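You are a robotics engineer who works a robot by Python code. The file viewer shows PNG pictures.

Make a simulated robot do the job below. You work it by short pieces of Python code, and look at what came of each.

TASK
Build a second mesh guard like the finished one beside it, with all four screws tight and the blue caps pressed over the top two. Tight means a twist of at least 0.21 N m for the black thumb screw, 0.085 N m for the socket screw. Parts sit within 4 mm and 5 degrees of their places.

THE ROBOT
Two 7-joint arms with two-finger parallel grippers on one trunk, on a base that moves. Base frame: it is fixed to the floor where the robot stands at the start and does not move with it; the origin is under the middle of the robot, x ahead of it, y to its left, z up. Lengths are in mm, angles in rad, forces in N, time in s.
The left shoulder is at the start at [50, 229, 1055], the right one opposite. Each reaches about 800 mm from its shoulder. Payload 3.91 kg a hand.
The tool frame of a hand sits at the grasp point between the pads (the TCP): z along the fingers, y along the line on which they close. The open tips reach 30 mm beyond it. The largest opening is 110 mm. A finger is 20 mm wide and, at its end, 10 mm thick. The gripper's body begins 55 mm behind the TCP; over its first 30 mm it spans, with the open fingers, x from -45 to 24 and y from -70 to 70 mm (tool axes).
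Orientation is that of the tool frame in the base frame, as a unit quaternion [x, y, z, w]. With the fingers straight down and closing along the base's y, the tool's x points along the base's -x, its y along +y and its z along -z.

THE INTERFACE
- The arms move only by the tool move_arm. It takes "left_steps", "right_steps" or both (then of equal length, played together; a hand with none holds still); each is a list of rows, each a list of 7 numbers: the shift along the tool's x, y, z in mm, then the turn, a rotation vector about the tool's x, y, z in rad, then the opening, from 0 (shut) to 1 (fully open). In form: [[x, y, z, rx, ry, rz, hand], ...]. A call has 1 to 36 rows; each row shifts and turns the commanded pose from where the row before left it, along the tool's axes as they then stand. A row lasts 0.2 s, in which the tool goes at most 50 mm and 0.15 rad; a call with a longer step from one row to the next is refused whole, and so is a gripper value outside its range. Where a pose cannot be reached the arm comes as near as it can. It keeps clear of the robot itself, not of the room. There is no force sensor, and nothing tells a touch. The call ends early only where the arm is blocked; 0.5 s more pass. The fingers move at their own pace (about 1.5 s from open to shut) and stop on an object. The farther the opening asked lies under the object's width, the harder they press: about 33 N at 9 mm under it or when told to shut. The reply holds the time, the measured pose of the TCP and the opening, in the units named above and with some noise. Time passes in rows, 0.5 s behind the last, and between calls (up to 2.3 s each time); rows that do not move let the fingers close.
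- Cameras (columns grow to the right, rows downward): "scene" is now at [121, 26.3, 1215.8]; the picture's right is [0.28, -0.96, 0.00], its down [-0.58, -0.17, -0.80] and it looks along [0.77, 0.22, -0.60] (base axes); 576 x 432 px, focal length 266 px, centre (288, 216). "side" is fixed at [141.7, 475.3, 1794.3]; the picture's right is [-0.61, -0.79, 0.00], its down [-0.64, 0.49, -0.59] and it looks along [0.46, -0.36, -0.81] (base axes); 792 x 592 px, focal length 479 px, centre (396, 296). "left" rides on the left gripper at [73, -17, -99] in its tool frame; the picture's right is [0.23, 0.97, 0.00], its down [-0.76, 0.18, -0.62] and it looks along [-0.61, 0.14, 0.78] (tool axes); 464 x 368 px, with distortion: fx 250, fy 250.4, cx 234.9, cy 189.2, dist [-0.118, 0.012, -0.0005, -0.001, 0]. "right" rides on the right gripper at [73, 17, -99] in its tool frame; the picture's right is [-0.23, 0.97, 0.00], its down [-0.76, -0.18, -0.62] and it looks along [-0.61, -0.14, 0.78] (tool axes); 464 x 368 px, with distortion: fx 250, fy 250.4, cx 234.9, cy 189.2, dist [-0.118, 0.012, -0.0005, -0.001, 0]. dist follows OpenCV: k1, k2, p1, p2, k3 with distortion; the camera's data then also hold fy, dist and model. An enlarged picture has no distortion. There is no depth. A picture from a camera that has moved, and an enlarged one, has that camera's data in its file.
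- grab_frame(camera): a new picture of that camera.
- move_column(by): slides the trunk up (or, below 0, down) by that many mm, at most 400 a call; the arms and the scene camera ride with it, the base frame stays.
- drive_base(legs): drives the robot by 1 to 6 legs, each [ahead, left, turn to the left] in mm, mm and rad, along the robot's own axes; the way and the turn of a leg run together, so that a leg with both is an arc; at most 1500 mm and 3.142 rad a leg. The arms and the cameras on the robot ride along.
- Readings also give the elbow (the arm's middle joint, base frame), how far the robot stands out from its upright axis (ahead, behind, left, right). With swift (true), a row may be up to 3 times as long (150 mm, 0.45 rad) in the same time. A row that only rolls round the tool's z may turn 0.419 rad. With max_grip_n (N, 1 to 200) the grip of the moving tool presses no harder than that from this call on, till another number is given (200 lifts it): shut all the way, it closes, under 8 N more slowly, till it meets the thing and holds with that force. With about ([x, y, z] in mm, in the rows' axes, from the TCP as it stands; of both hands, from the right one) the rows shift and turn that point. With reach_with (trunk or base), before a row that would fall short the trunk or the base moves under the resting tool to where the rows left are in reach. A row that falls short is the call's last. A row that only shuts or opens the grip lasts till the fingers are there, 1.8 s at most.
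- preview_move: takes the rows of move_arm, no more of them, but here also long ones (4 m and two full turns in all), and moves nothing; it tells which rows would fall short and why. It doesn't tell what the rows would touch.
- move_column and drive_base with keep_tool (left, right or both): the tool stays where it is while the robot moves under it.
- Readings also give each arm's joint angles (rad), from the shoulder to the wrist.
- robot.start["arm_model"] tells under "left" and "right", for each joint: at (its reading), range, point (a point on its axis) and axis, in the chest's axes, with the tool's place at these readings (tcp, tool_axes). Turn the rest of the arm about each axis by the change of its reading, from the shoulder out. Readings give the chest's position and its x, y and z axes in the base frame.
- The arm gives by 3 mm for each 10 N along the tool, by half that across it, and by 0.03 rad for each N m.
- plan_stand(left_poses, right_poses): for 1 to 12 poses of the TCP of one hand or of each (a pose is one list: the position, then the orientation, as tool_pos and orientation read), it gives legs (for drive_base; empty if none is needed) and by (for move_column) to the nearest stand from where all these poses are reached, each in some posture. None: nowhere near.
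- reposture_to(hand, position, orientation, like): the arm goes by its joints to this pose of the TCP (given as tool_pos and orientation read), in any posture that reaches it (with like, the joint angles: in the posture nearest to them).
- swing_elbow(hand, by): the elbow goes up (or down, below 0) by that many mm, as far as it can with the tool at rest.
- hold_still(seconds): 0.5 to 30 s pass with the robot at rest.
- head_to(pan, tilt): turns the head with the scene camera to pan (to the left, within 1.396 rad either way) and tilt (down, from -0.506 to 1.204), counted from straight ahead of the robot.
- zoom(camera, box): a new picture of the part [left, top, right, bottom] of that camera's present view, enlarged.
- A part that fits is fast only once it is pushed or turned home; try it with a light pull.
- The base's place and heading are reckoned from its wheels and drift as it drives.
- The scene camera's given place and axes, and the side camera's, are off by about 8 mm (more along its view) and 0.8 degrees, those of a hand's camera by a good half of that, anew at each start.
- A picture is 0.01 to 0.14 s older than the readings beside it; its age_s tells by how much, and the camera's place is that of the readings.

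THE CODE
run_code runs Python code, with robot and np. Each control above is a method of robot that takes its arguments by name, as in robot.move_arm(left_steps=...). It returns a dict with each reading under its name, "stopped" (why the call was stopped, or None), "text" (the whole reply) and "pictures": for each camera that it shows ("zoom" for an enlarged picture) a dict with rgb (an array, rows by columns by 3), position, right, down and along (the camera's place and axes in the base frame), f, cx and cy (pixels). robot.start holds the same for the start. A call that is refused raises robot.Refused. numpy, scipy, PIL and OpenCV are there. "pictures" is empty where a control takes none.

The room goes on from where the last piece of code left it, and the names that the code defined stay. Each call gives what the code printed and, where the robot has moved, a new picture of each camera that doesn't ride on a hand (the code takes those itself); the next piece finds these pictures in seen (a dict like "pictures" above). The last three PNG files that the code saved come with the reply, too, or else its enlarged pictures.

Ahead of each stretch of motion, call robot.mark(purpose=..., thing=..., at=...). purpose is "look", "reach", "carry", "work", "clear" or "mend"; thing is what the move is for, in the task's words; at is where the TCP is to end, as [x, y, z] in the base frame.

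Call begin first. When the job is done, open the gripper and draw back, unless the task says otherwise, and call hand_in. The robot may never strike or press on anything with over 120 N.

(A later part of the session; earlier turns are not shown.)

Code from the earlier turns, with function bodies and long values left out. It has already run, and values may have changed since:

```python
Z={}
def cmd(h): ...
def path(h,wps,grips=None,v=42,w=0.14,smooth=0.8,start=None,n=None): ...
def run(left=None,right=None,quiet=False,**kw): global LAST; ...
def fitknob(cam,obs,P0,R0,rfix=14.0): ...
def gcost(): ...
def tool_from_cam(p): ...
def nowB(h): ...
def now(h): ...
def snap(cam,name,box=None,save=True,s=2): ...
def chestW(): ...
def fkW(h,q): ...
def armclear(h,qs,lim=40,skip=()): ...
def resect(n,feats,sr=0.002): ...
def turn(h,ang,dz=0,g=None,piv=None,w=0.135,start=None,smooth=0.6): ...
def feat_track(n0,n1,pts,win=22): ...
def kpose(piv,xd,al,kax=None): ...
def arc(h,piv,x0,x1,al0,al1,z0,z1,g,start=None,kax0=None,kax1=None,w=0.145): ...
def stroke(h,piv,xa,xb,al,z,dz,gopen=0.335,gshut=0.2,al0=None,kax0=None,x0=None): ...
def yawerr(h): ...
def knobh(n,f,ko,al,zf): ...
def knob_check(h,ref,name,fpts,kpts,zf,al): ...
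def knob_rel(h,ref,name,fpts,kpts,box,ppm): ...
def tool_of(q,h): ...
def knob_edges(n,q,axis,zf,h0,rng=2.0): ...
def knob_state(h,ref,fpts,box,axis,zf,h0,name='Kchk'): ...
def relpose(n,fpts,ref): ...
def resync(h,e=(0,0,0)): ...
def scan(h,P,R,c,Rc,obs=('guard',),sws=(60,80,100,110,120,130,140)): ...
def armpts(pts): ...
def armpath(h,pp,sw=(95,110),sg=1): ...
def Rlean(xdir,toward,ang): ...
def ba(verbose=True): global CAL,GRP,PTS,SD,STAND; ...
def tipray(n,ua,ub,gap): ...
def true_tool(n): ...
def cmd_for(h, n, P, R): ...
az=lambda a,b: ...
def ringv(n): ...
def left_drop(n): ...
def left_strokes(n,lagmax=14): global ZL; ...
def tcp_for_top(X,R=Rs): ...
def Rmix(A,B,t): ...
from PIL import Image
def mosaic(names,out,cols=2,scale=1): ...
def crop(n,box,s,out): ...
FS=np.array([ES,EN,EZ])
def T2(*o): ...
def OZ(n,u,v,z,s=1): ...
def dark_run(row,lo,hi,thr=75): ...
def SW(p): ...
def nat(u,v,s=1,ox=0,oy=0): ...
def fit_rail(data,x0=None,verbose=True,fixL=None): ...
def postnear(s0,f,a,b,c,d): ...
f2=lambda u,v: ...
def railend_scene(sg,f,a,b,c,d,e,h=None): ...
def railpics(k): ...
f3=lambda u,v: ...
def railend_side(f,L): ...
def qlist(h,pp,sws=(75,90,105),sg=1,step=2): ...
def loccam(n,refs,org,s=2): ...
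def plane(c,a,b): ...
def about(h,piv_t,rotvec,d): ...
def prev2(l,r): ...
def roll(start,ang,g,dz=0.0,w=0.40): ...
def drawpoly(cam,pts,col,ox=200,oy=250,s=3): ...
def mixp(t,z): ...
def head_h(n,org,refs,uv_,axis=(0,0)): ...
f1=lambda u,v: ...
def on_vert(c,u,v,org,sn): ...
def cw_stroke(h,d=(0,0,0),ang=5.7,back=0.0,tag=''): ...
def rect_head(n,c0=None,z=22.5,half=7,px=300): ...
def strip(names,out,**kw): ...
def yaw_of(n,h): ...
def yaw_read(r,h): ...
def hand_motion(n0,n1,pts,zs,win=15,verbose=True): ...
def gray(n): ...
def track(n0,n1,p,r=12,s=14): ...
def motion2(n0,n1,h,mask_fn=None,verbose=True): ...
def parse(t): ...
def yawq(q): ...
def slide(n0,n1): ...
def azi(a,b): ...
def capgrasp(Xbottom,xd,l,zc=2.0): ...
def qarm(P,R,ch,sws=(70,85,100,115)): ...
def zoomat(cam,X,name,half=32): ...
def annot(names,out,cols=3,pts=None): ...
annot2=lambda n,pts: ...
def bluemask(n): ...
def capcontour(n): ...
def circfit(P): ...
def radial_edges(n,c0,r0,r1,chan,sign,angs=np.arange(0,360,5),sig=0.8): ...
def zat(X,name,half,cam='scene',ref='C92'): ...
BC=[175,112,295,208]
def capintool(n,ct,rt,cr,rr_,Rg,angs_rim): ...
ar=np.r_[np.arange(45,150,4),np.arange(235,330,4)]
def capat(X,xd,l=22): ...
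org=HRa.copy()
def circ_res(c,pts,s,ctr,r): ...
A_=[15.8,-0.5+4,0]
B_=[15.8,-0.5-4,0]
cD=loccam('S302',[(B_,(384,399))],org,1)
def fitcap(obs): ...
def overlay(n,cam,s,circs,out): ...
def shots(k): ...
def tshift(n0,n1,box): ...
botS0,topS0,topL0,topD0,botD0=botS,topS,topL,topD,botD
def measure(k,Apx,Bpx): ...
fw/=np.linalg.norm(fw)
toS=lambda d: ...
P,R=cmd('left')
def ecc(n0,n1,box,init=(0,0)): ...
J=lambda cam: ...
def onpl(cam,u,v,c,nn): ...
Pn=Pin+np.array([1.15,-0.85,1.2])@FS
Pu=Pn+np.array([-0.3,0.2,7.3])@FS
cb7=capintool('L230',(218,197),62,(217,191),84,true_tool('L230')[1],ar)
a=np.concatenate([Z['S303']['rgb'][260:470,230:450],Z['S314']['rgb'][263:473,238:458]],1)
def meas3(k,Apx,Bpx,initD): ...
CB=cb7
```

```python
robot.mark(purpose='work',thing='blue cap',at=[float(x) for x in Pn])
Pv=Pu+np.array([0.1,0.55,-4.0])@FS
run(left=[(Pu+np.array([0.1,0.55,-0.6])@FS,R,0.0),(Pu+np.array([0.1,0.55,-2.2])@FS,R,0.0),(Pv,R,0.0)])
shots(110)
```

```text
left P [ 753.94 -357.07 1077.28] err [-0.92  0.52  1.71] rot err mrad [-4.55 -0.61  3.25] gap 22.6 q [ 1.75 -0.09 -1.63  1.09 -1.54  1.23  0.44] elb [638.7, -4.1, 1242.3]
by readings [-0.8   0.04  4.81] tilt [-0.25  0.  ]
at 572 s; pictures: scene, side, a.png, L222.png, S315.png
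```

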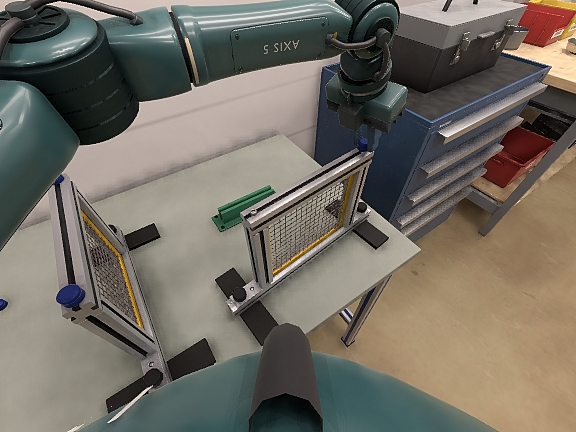

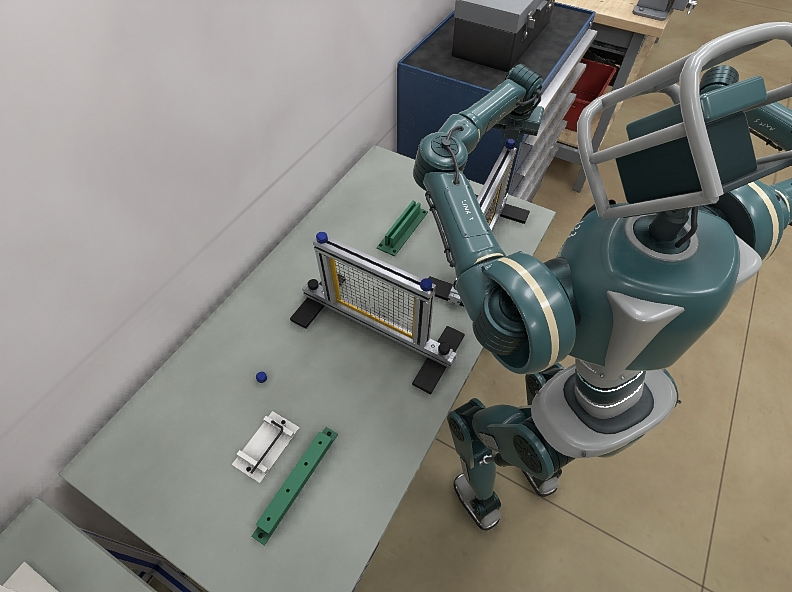

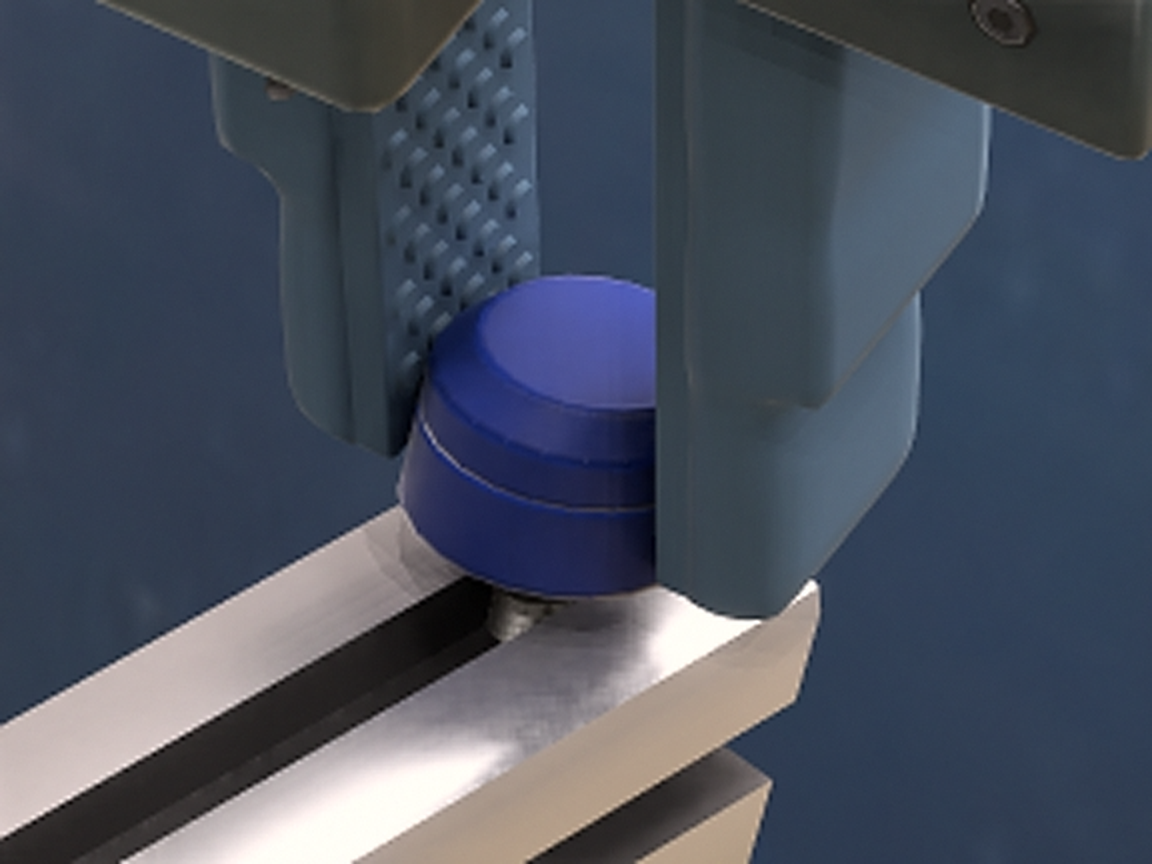

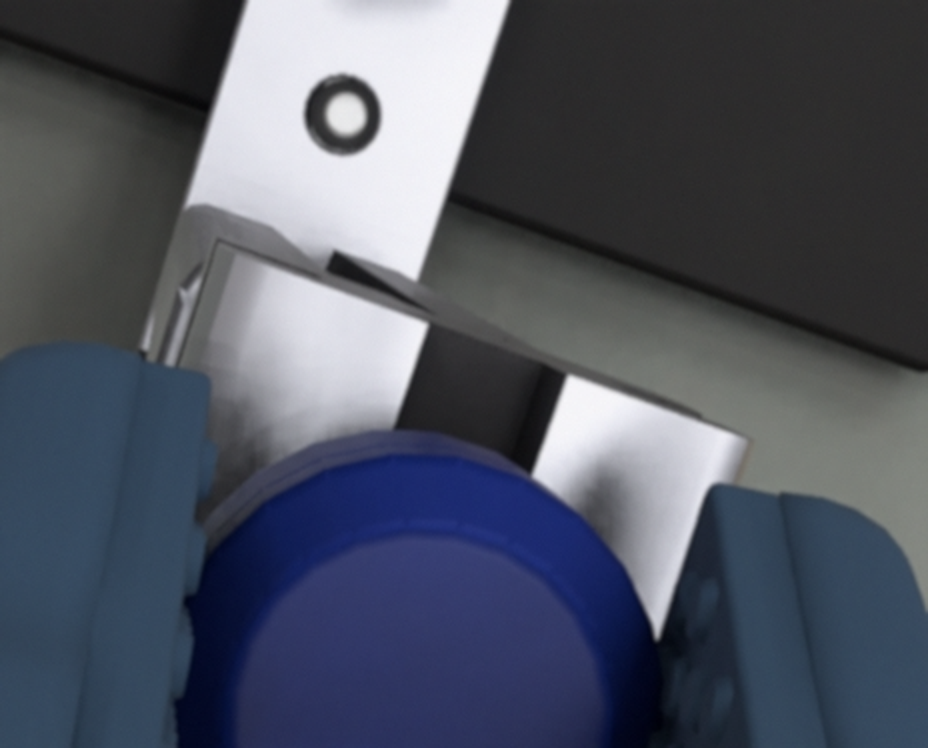

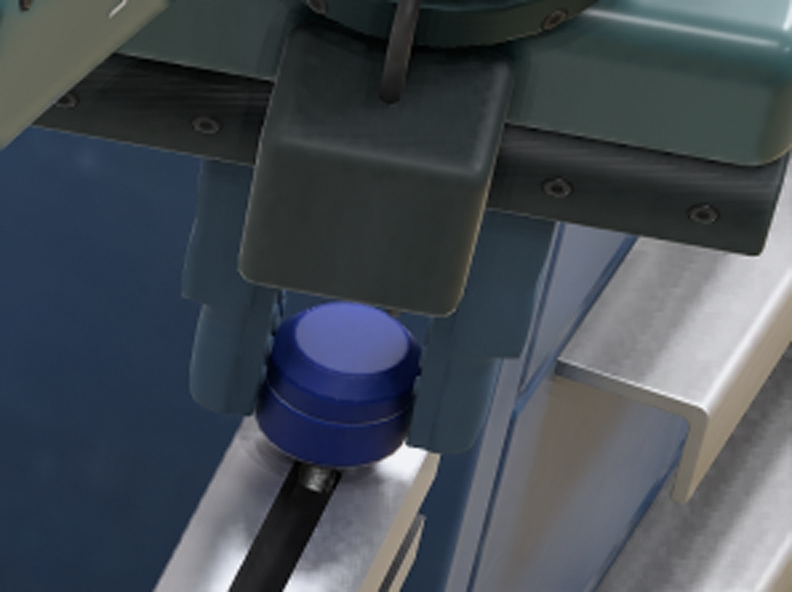

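```python
meas3(110,(429,323),(568,375),(0,18))
```

```text
[ 1.72 18.36] 0.94 [-0.85 10.78] 0.93
L222 shift mm [-0.03  0.21] res mm 0.17
cap bottom centre (s,n,z) [-0.67  0.04  6.19] max res 0.4282761794836887
at 572 s; pictures: none, as the robot has not moved
```

```python
Pw=Pv+np.array([0.6,0.05,0.8])@FS
run(left=[(Pv+np.array([0.25,0,0.7])@FS,R,0.0),(Pw+[0,0,0.2],R,0.0),(Pw,R,0.0)])
shots(111)
```

```text
left P [ 755.55 -359.07 1075.39] err [ 0.37 -0.97 -0.97] rot err mrad [-2.17  1.84  2.21] gap 22.6 q [ 1.75 -0.09 -1.63  1.09 -1.54  1.23  0.44] elb [639.5, -4.4, 1241.9]
by readings [1.61 0.48 2.91] tilt [-0.07  0.06]
at 573 s; pictures: scene, side, a.png, L223.png, S316.png
```

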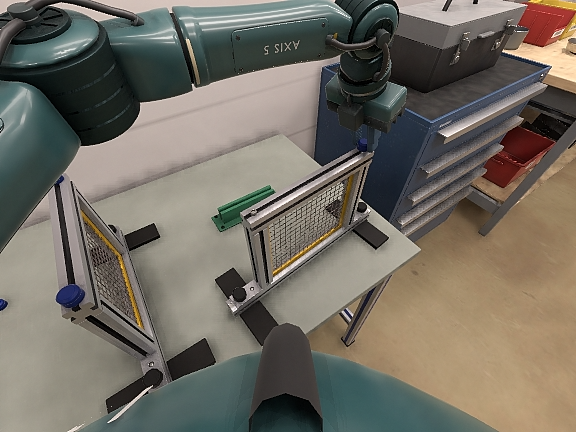

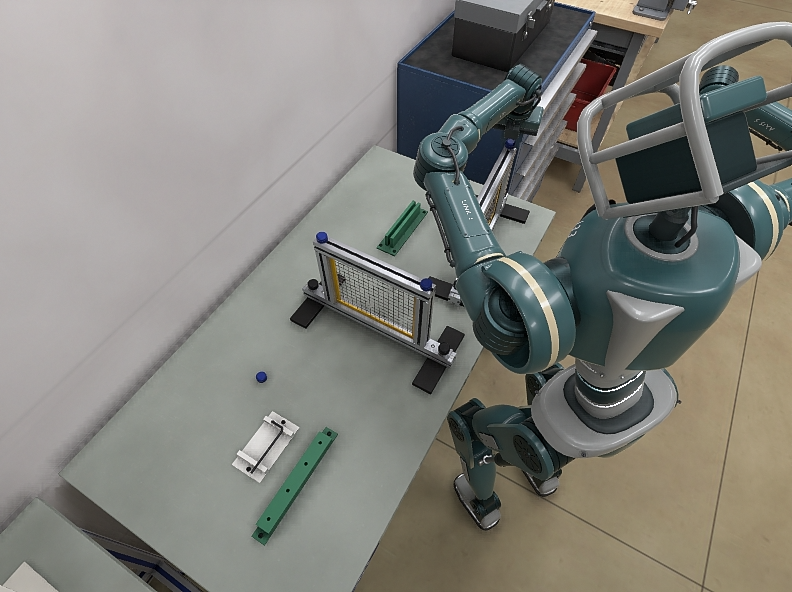

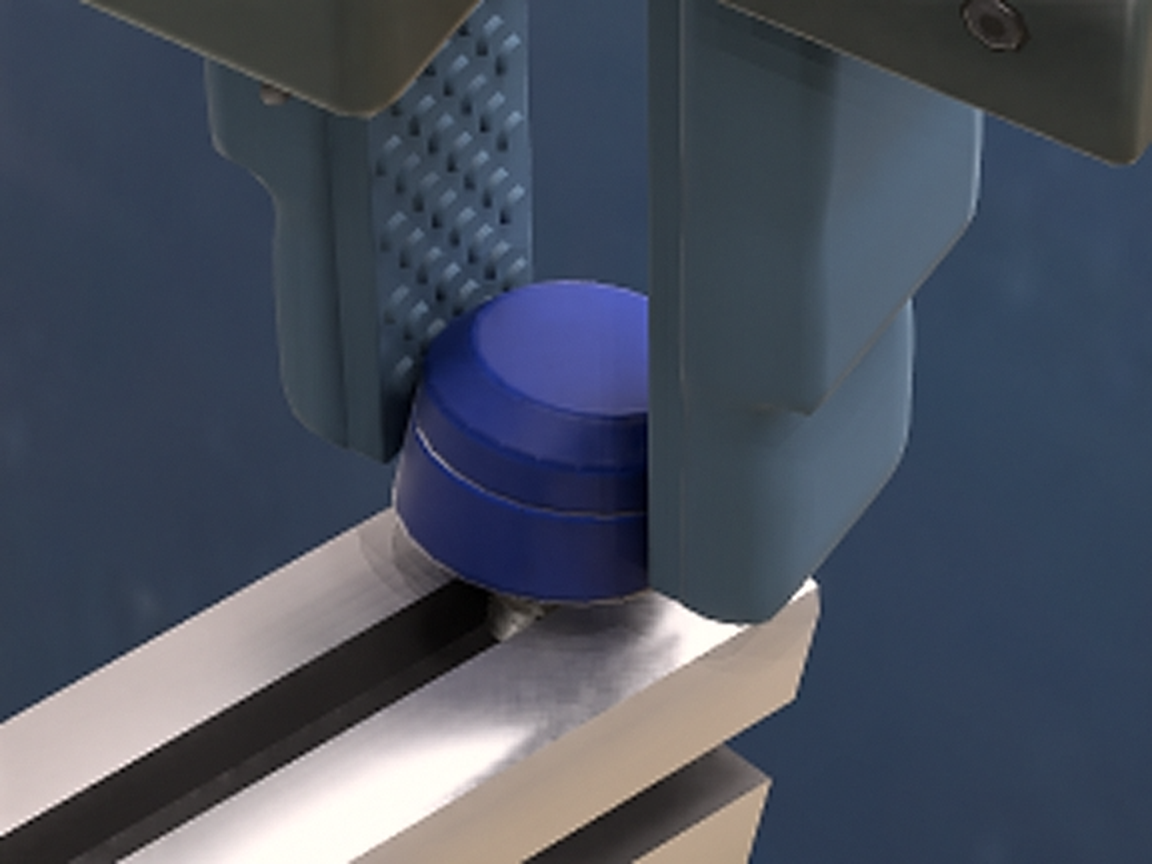

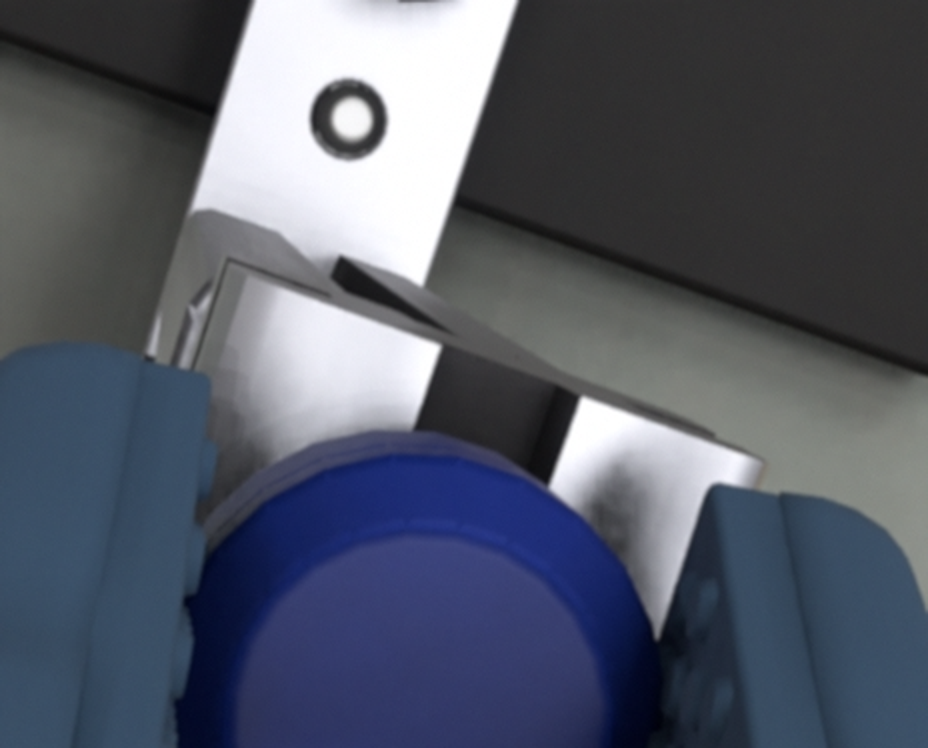

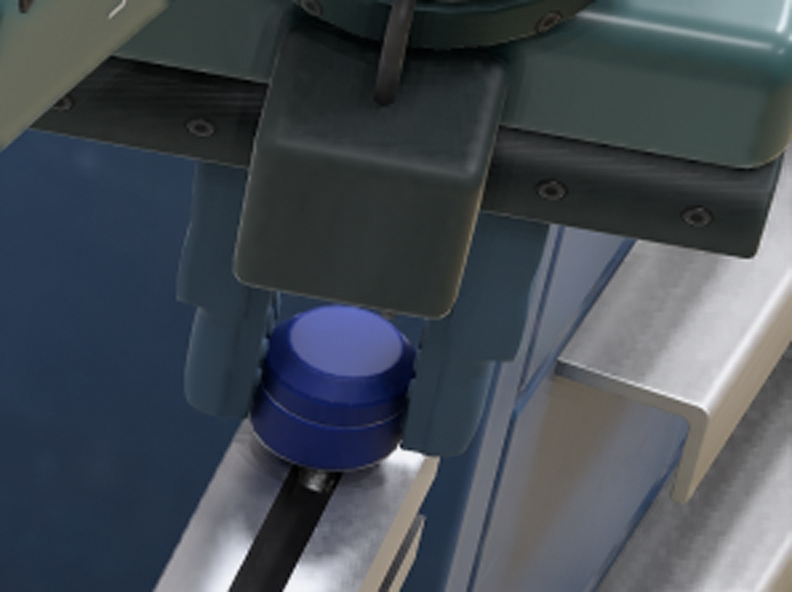

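```python
x=meas3(111,(441,345),(581,397),(-3,22))
Pr=Pw+np.array([0.0,-0.25,1.45-x[2]])@FS   # cap resting on its stop, unloaded
rows=[(Pw+(Pr-Pw)*t,R,0.0) for t in (0.5,1.0)]+[(Pr+fw*0.19*d-[0,0,d],R,0.0) for d in (2,4,6,7.5,8.7,8.7)]
run(left=rows)
shots(112)
def depth(n,init=(0,0)):
    d,m=ecc('S308',n,(275,385,392,455),init=init); r,m2=ecc('S308',n,(380,505,432,585)); print(n,'cap px',d,m,'rail px',r,'-> z rel. first press %.2f mm'%(-(d[1]-r[1])/5.32))
depth('S317')
```

```text
[-3.63 21.27] 0.94 [-0.82 10.8 ] 0.93
L223 shift mm [-1.46 -0.63] res mm 0.18
cap bottom centre (s,n,z) [0.39 0.88 4.65] max res 0.4138823873424595
left P [ 754.71 -358.64 1070.91] err [-1.21  0.93  6.45] rot err mrad [-9.82  2.86  4.35] gap 22.6 q [ 1.74 -0.09 -1.64  1.09 -1.54  1.22  0.44] elb [640.3, -3.9, 1239.3]
by readings [ 1.04 -0.2  -1.54] tilt [-0.43  0.32]
S317 cap px [0.79 0.29] 0.94 rail px [-0.05 -0.12] -> z rel. first press -0.08 mm
at 575 s; pictures: scene, side, a.png, L224.png, S317.png
```

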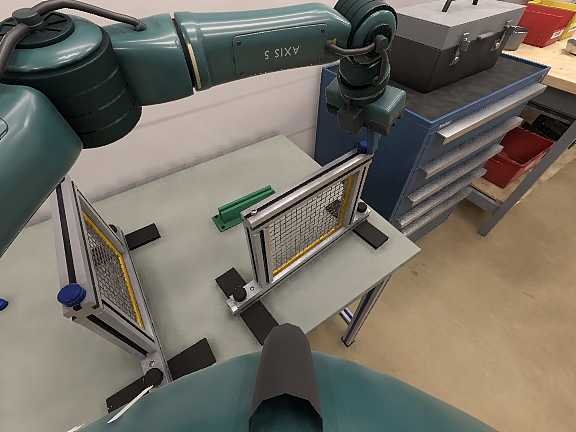

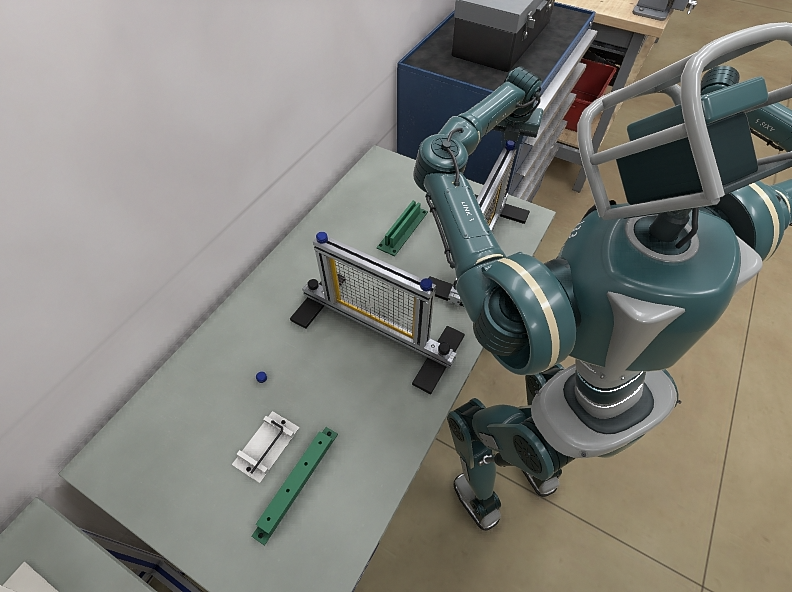

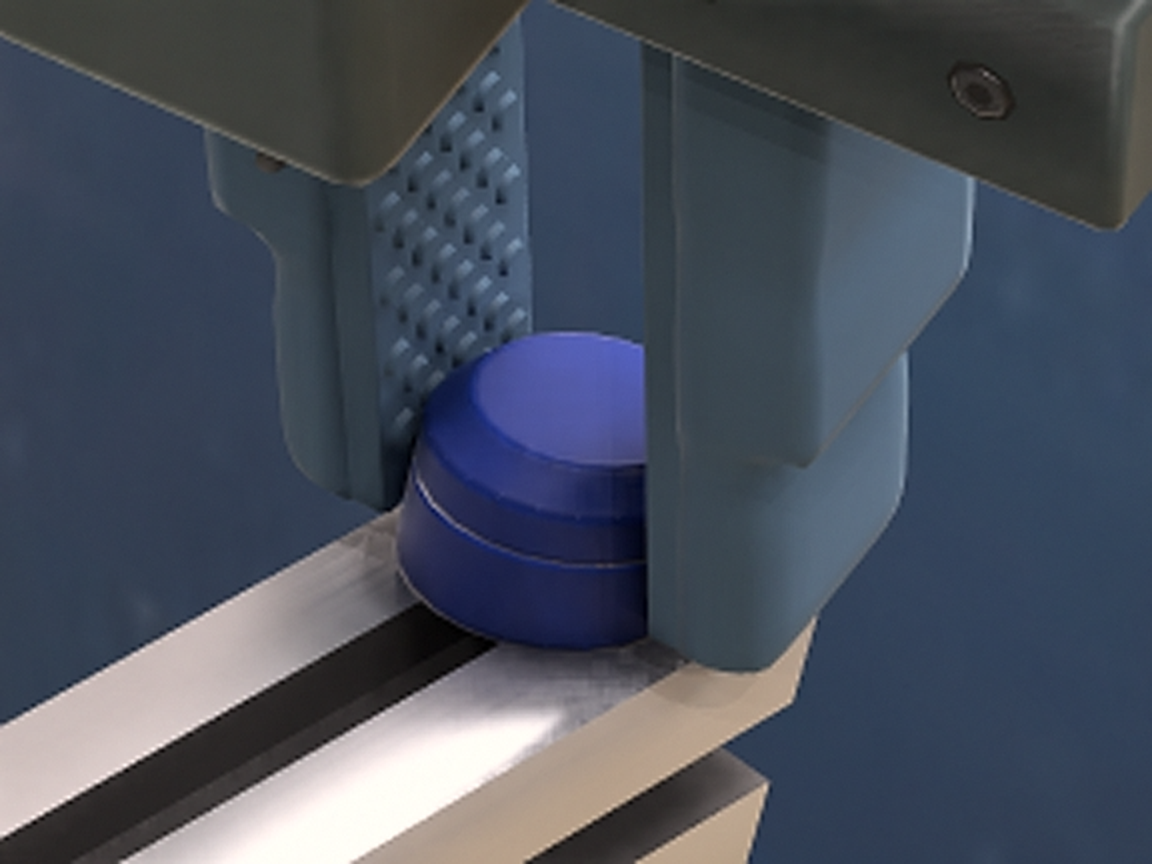

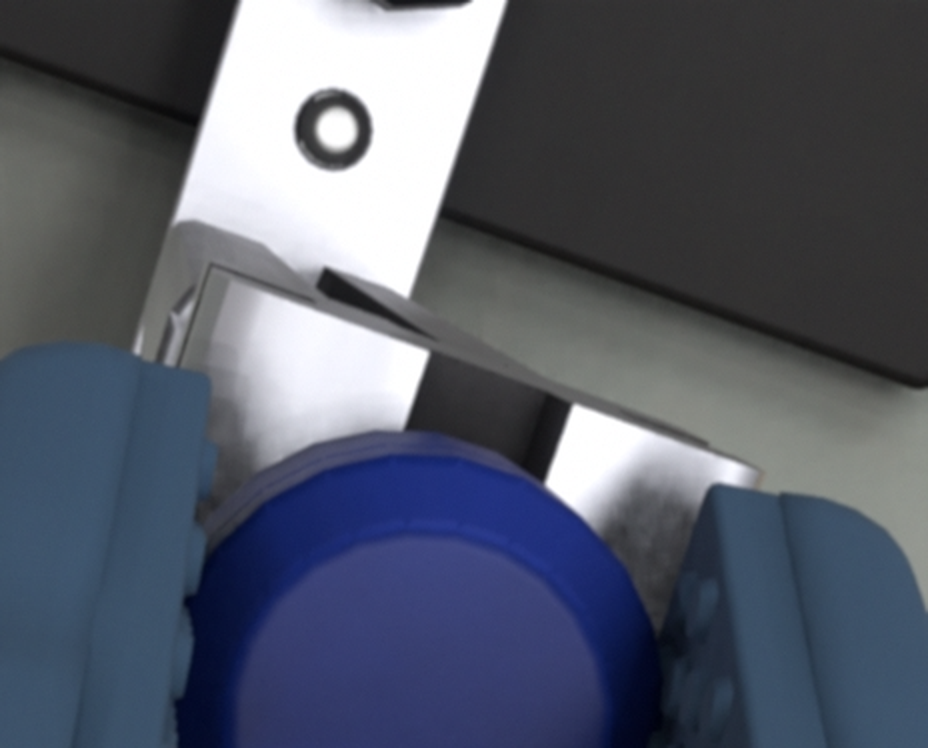

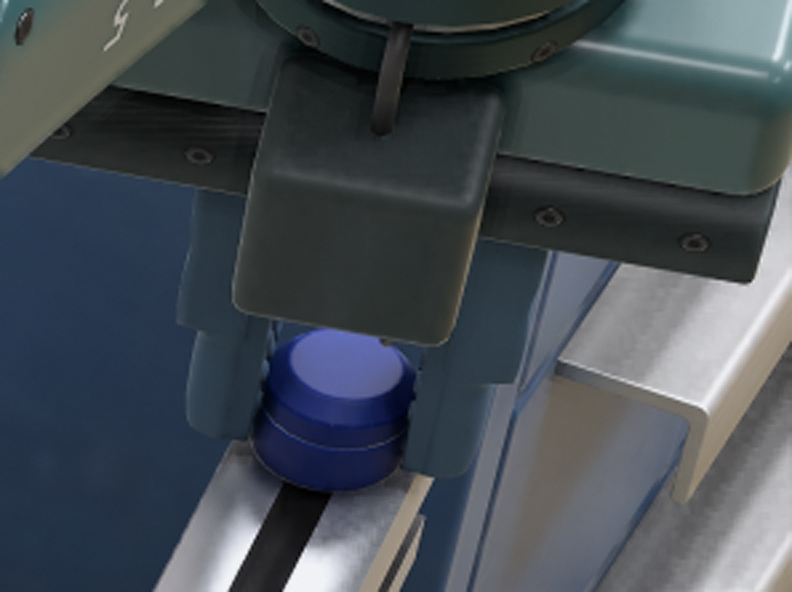

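```python
run(left=[(Pr+fw*0.19*d-[0,0,d],R,0.0) for d in (10.5,12.5,12.5,12.5)])
shots(113); depth('S318')
print(ecc('L224','L225',(130,248,290,320)))
```

```text
left P [ 755.2  -358.93 1071.24] err [-1.13  1.24 10.59] rot err mrad [-9.94 -2.4   6.62] gap 22.6 q [ 1.74 -0.09 -1.64  1.09 -1.55  1.22  0.44] elb [639.9, -5.3, 1240.2]
by readings [ 1.61  0.27 -1.19] tilt [-0.58  0.06]
S318 cap px [0.57 0.21] 0.95 rail px [-0.05 -0.12] -> z rel. first press -0.06 mm
(array([-0.33,  0.05], dtype=float32), 0.97)
at 576 s; pictures: scene, side, a.png, L225.png, S318.png
```

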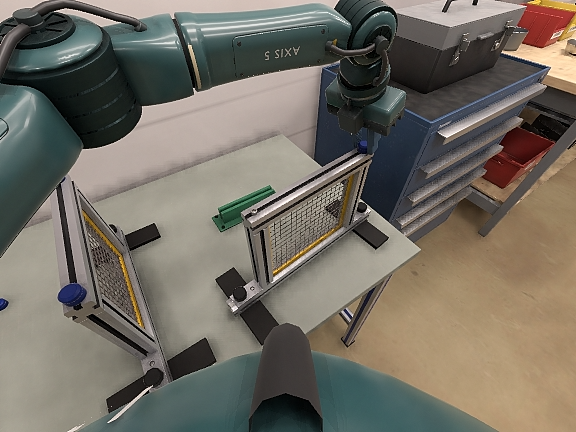

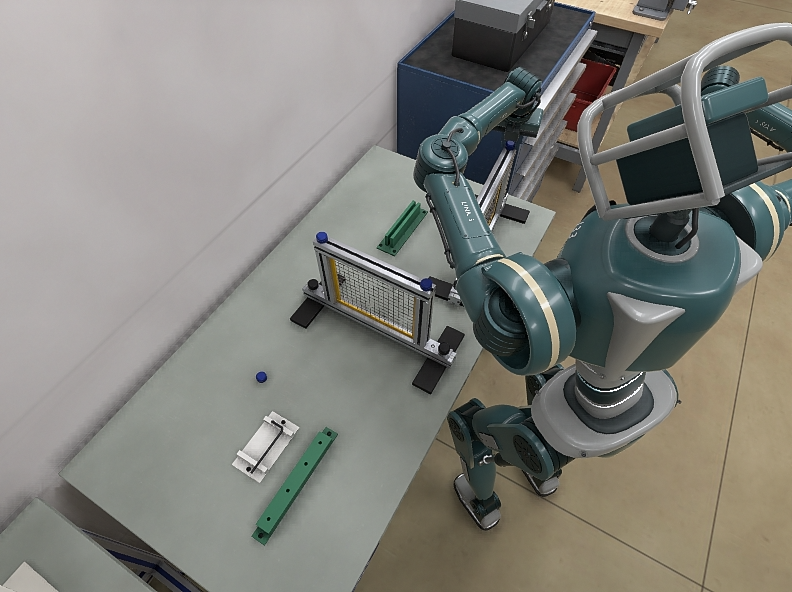

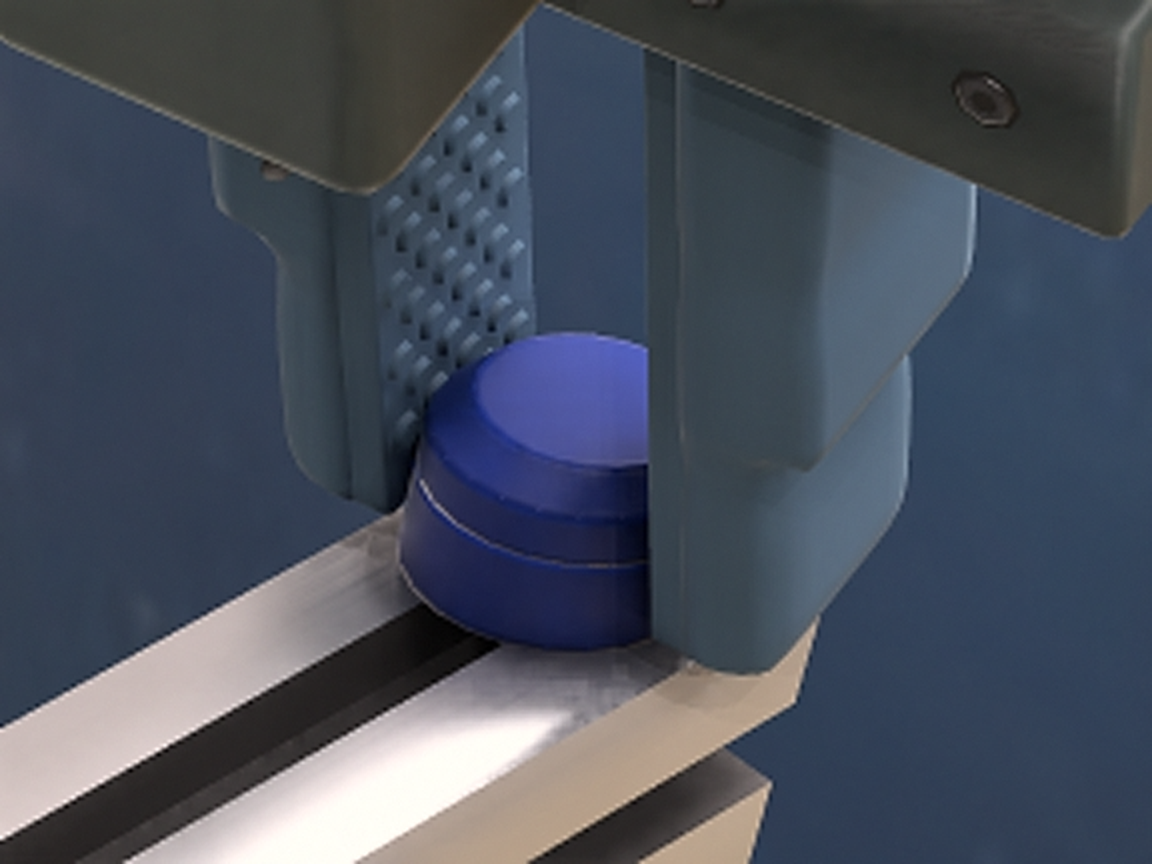

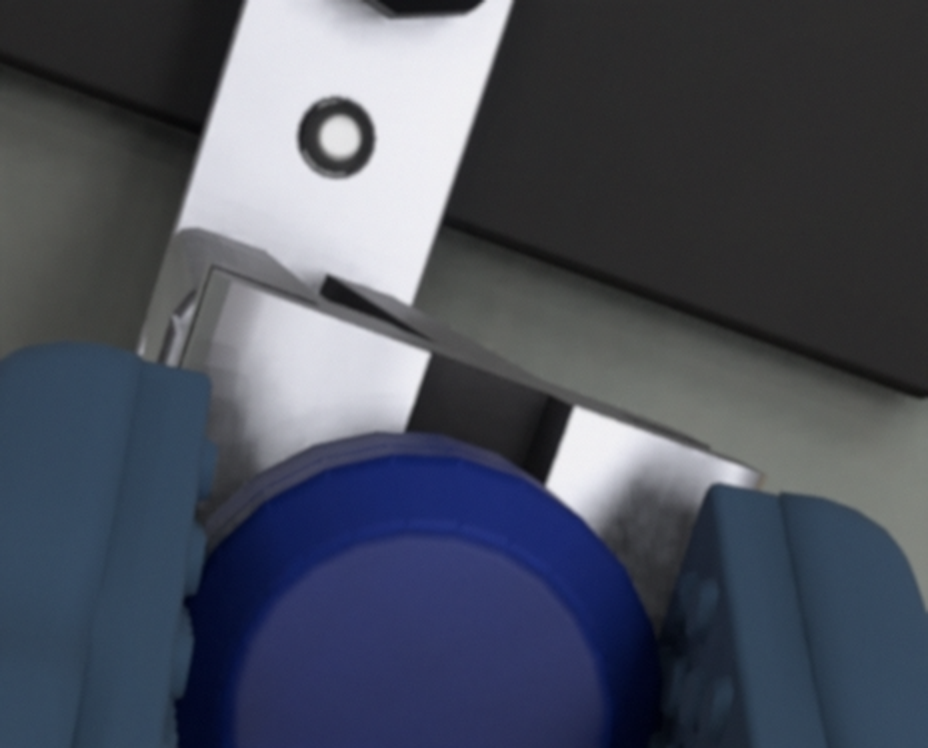

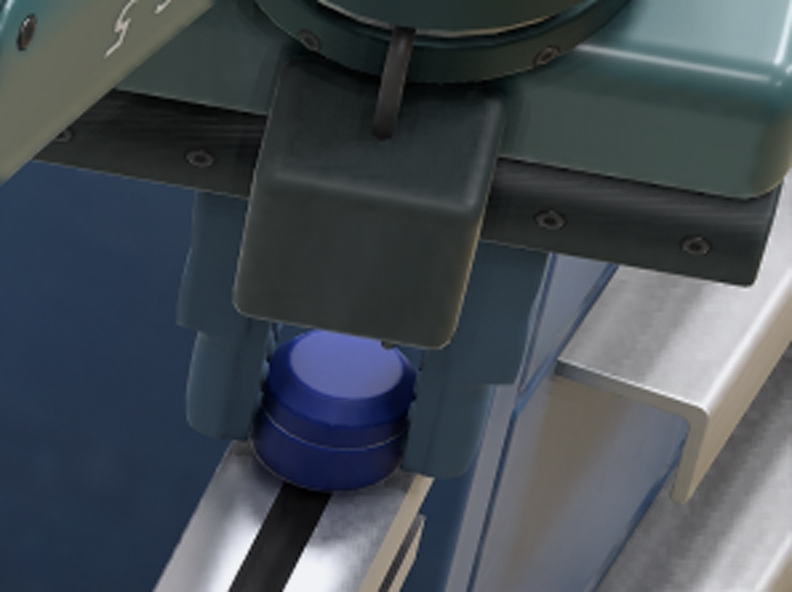

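```python
Ph=Pr-[0,0,0.8]   # neutral with the cap home
run(left=[(Ph+fw*0.19*d-[0,0,d],R,0.0) for d in (8,4,1.5,0,-0.6,-1.2,-1.2,-1.2)])
shots(114); depth('S319')
print('hand',ecc('S311','S319',(530,190,580,232),init=(-4,4)))
```

```text
left P [ 755.07 -359.15 1071.95] err [ 0.24 -1.12 -1.6 ] rot err mrad [-7.3  3.1  4.5] gap 22.6 q [ 1.74 -0.09 -1.64  1.09 -1.54  1.23  0.44] elb [638.6, -5.3, 1240.9]
by readings [ 1.58 -0.08 -0.51] tilt [-0.29  0.26]
S319 cap px [0.41 0.01] 0.96 rail px [-0.08 -0.2 ] -> z rel. first press -0.04 mm
hand (array([-5.76,  3.29], dtype=float32), 0.88)
at 577 s; pictures: scene, side, a.png, L226.png, S319.png
```

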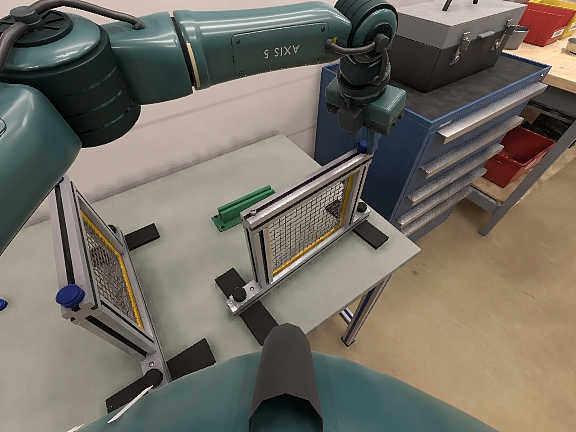

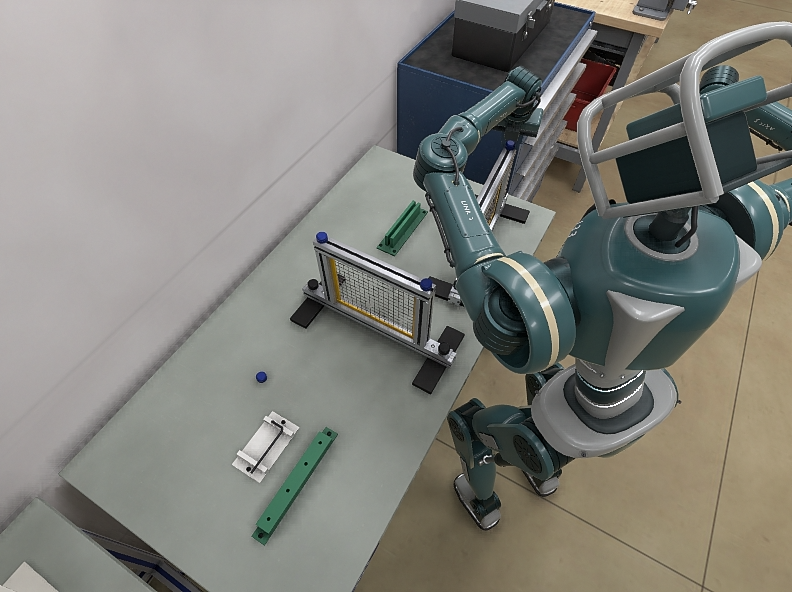

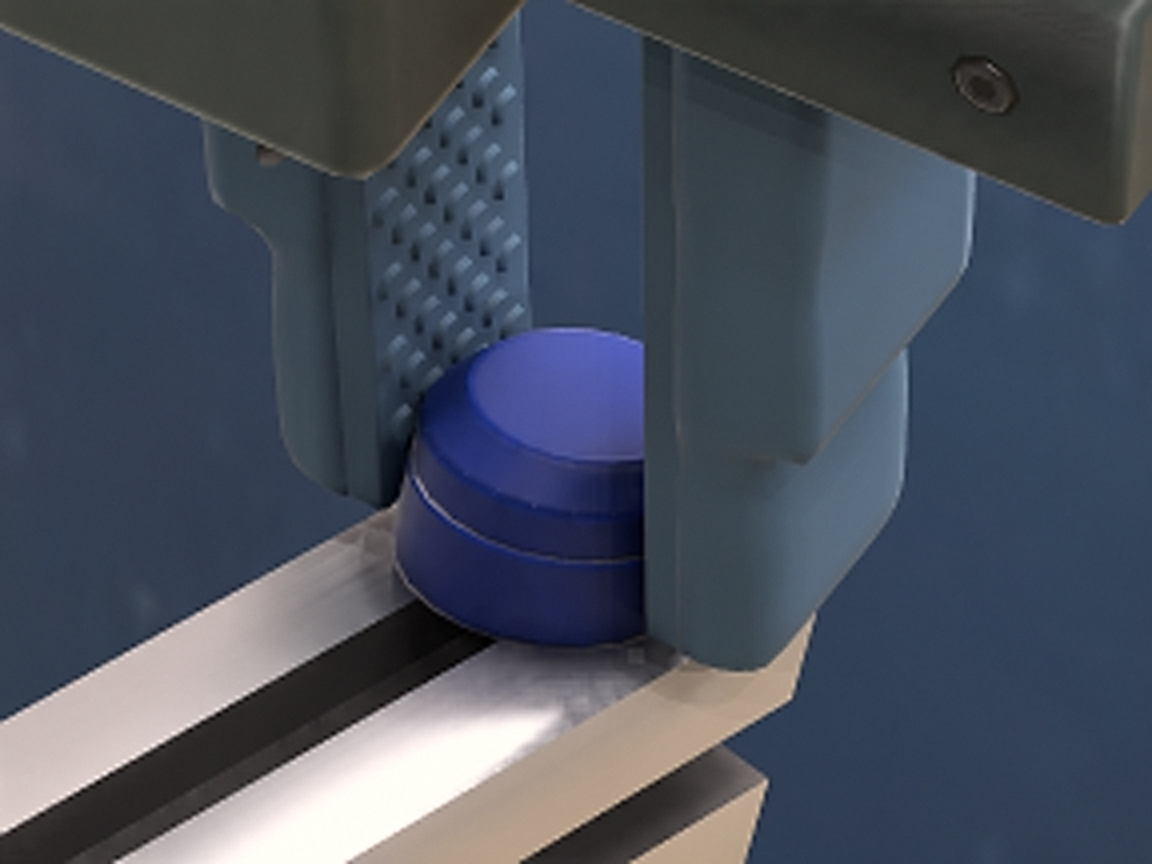

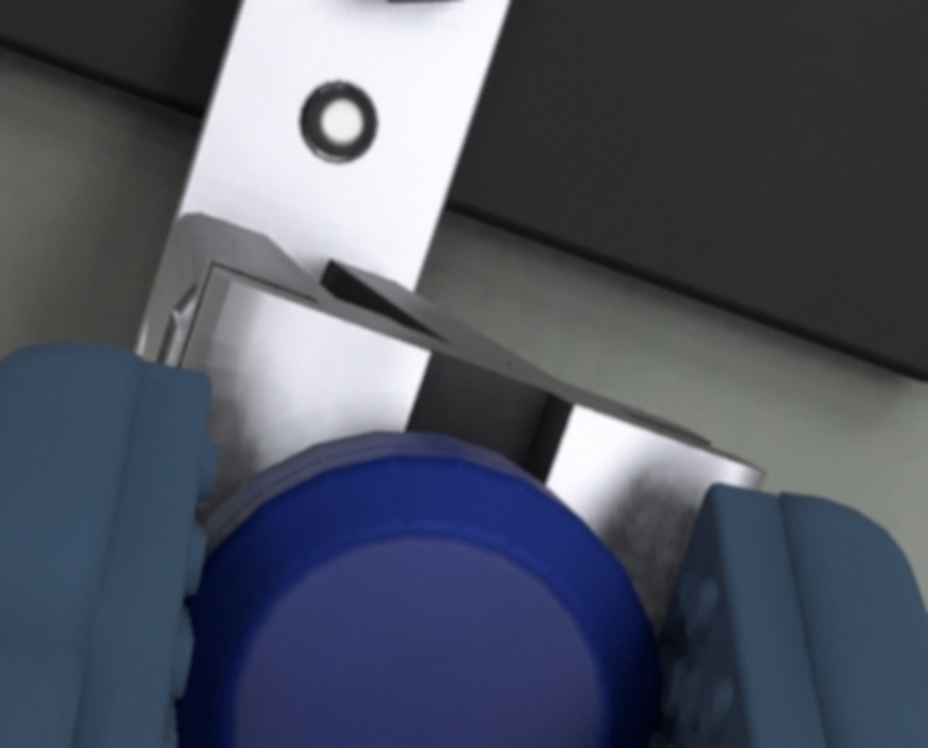

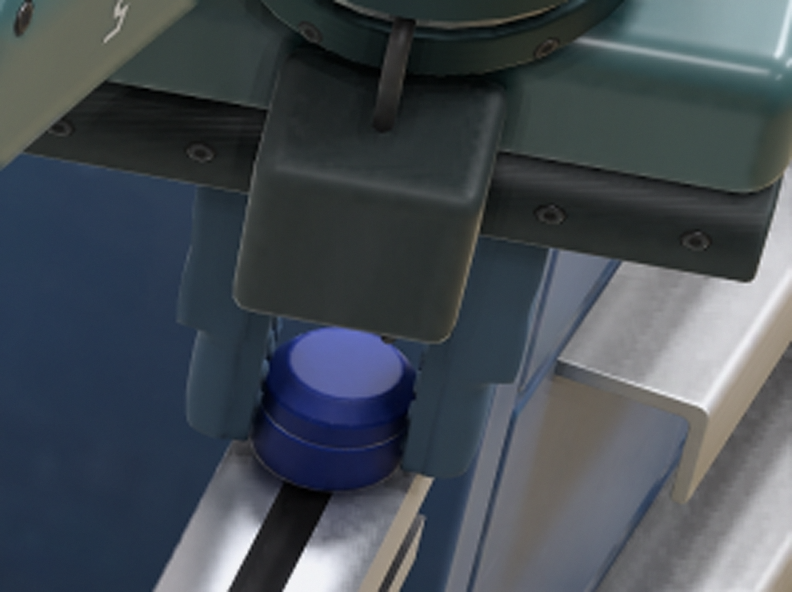

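```python
robot.mark(purpose='clear',thing='blue cap',at=[float(x) for x in Ph+[0,0,30]])
Q=Ph-[0,0,0.6]
run(left=[(Q,R,0.0),(Q,R,0.0),(Q,R,0.32),(Q,R,0.32),(Q,R,0.32)])
shots(115); depth('S320')
print('hand',ecc('S319','S320',(530,190,580,232),init=(0,2)))
```

```text
left P [ 756.38 -358.83 1071.21] err [ 1.42 -0.61 -0.55] rot err mrad [1.83 0.6  3.28] gap 35.5 q [ 1.74 -0.09 -1.64  1.09 -1.54  1.23  0.44] elb [636.9, -5.5, 1241.7]
by readings [ 1.69  1.43 -1.29] tilt [ 0.1  -0.11]
S320 cap px [ 2.43 -4.89] 0.85 rail px [-0.05 -0.13] -> z rel. first press 0.89 mm
hand (array([-5.27,  2.15], dtype=float32), 0.89)
at 579 s; pictures: scene, side, a.png, L227.png, S320.png
```

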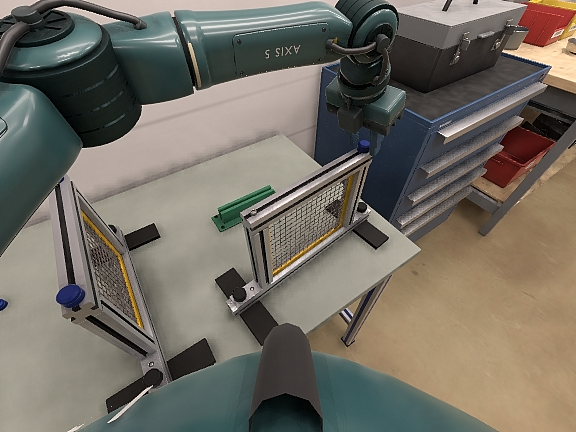

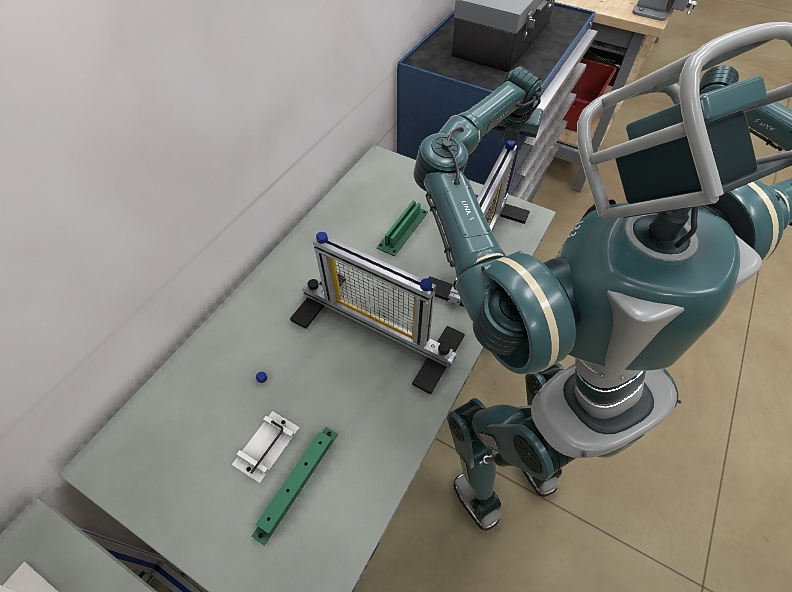

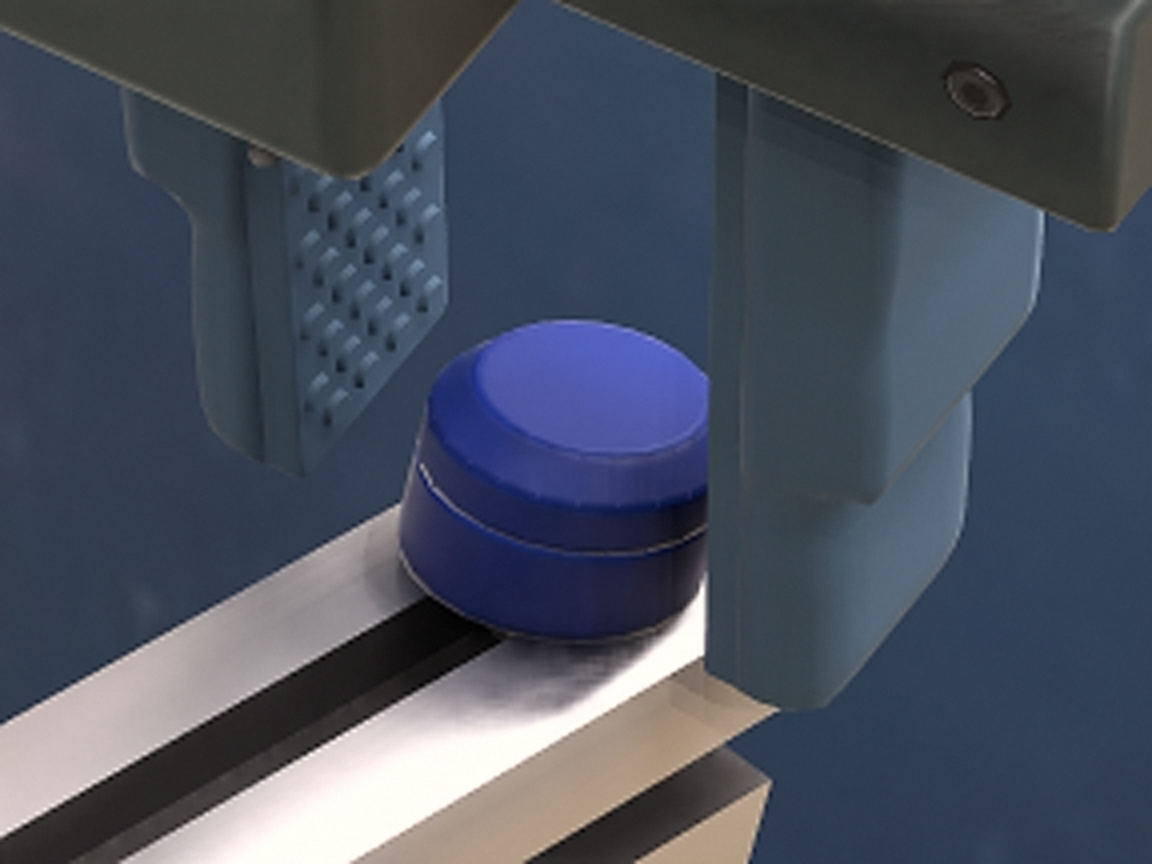

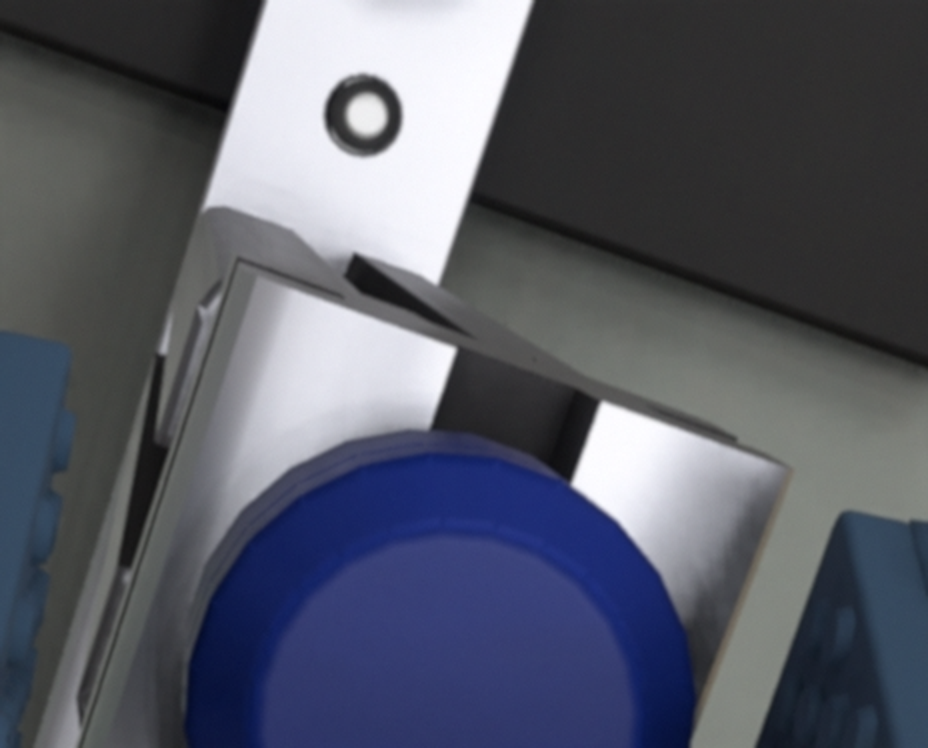

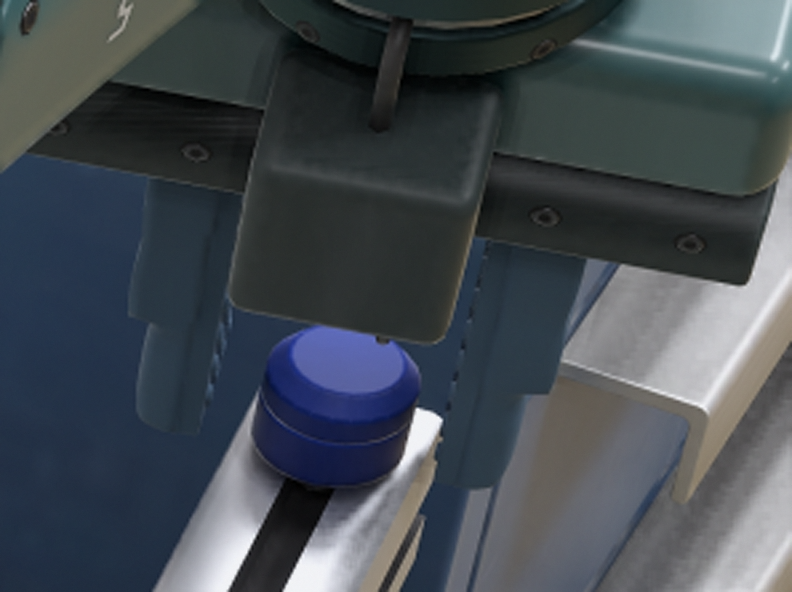

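```python
edge=np.array([-9.5,-0.2,28.0])
Pe=Ph+R@(CB-edge)+np.array([0.1,-1.05,0.8+14.75])@FS    # fingertip edge just on the cap's top centre
print(FS@(Pe-Ph))
robot.mark(purpose='mend',thing='blue cap',at=[float(x) for x in Pe])
top=Pe+[0,0,7]
run(left=[(Q+[0,0,7],R,0.32),(Q+(top-Q)*[0.4,0.4,0.85],R,0.32),(top,R,0.2),(top,R,0.0),(top-[0,0,2],R,0.0),(top-[0,0,4.5],R,0.0)])
shots(116); depth('S321',init=(2,-4))
```

```text
[ 4.34 -0.58 11.78]
left P [ 757.53 -362.74 1086.16] err [ 1.04 -0.41 -0.48] rot err mrad [ 1.64 -0.73  2.66] gap 0.0 q [ 1.75 -0.11 -1.63  1.05 -1.53  1.24  0.43] elb [634.9, -11.0, 1251.1]
by readings [ 5.7   0.65 13.67] tilt [ 0.06 -0.17]
S321 cap px [ 1.68 -4.  ] 0.75 rail px [-0.07 -0.17] -> z rel. first press 0.72 mm
at 581 s; pictures: scene, side, a.png, L228.png, S321.png
```

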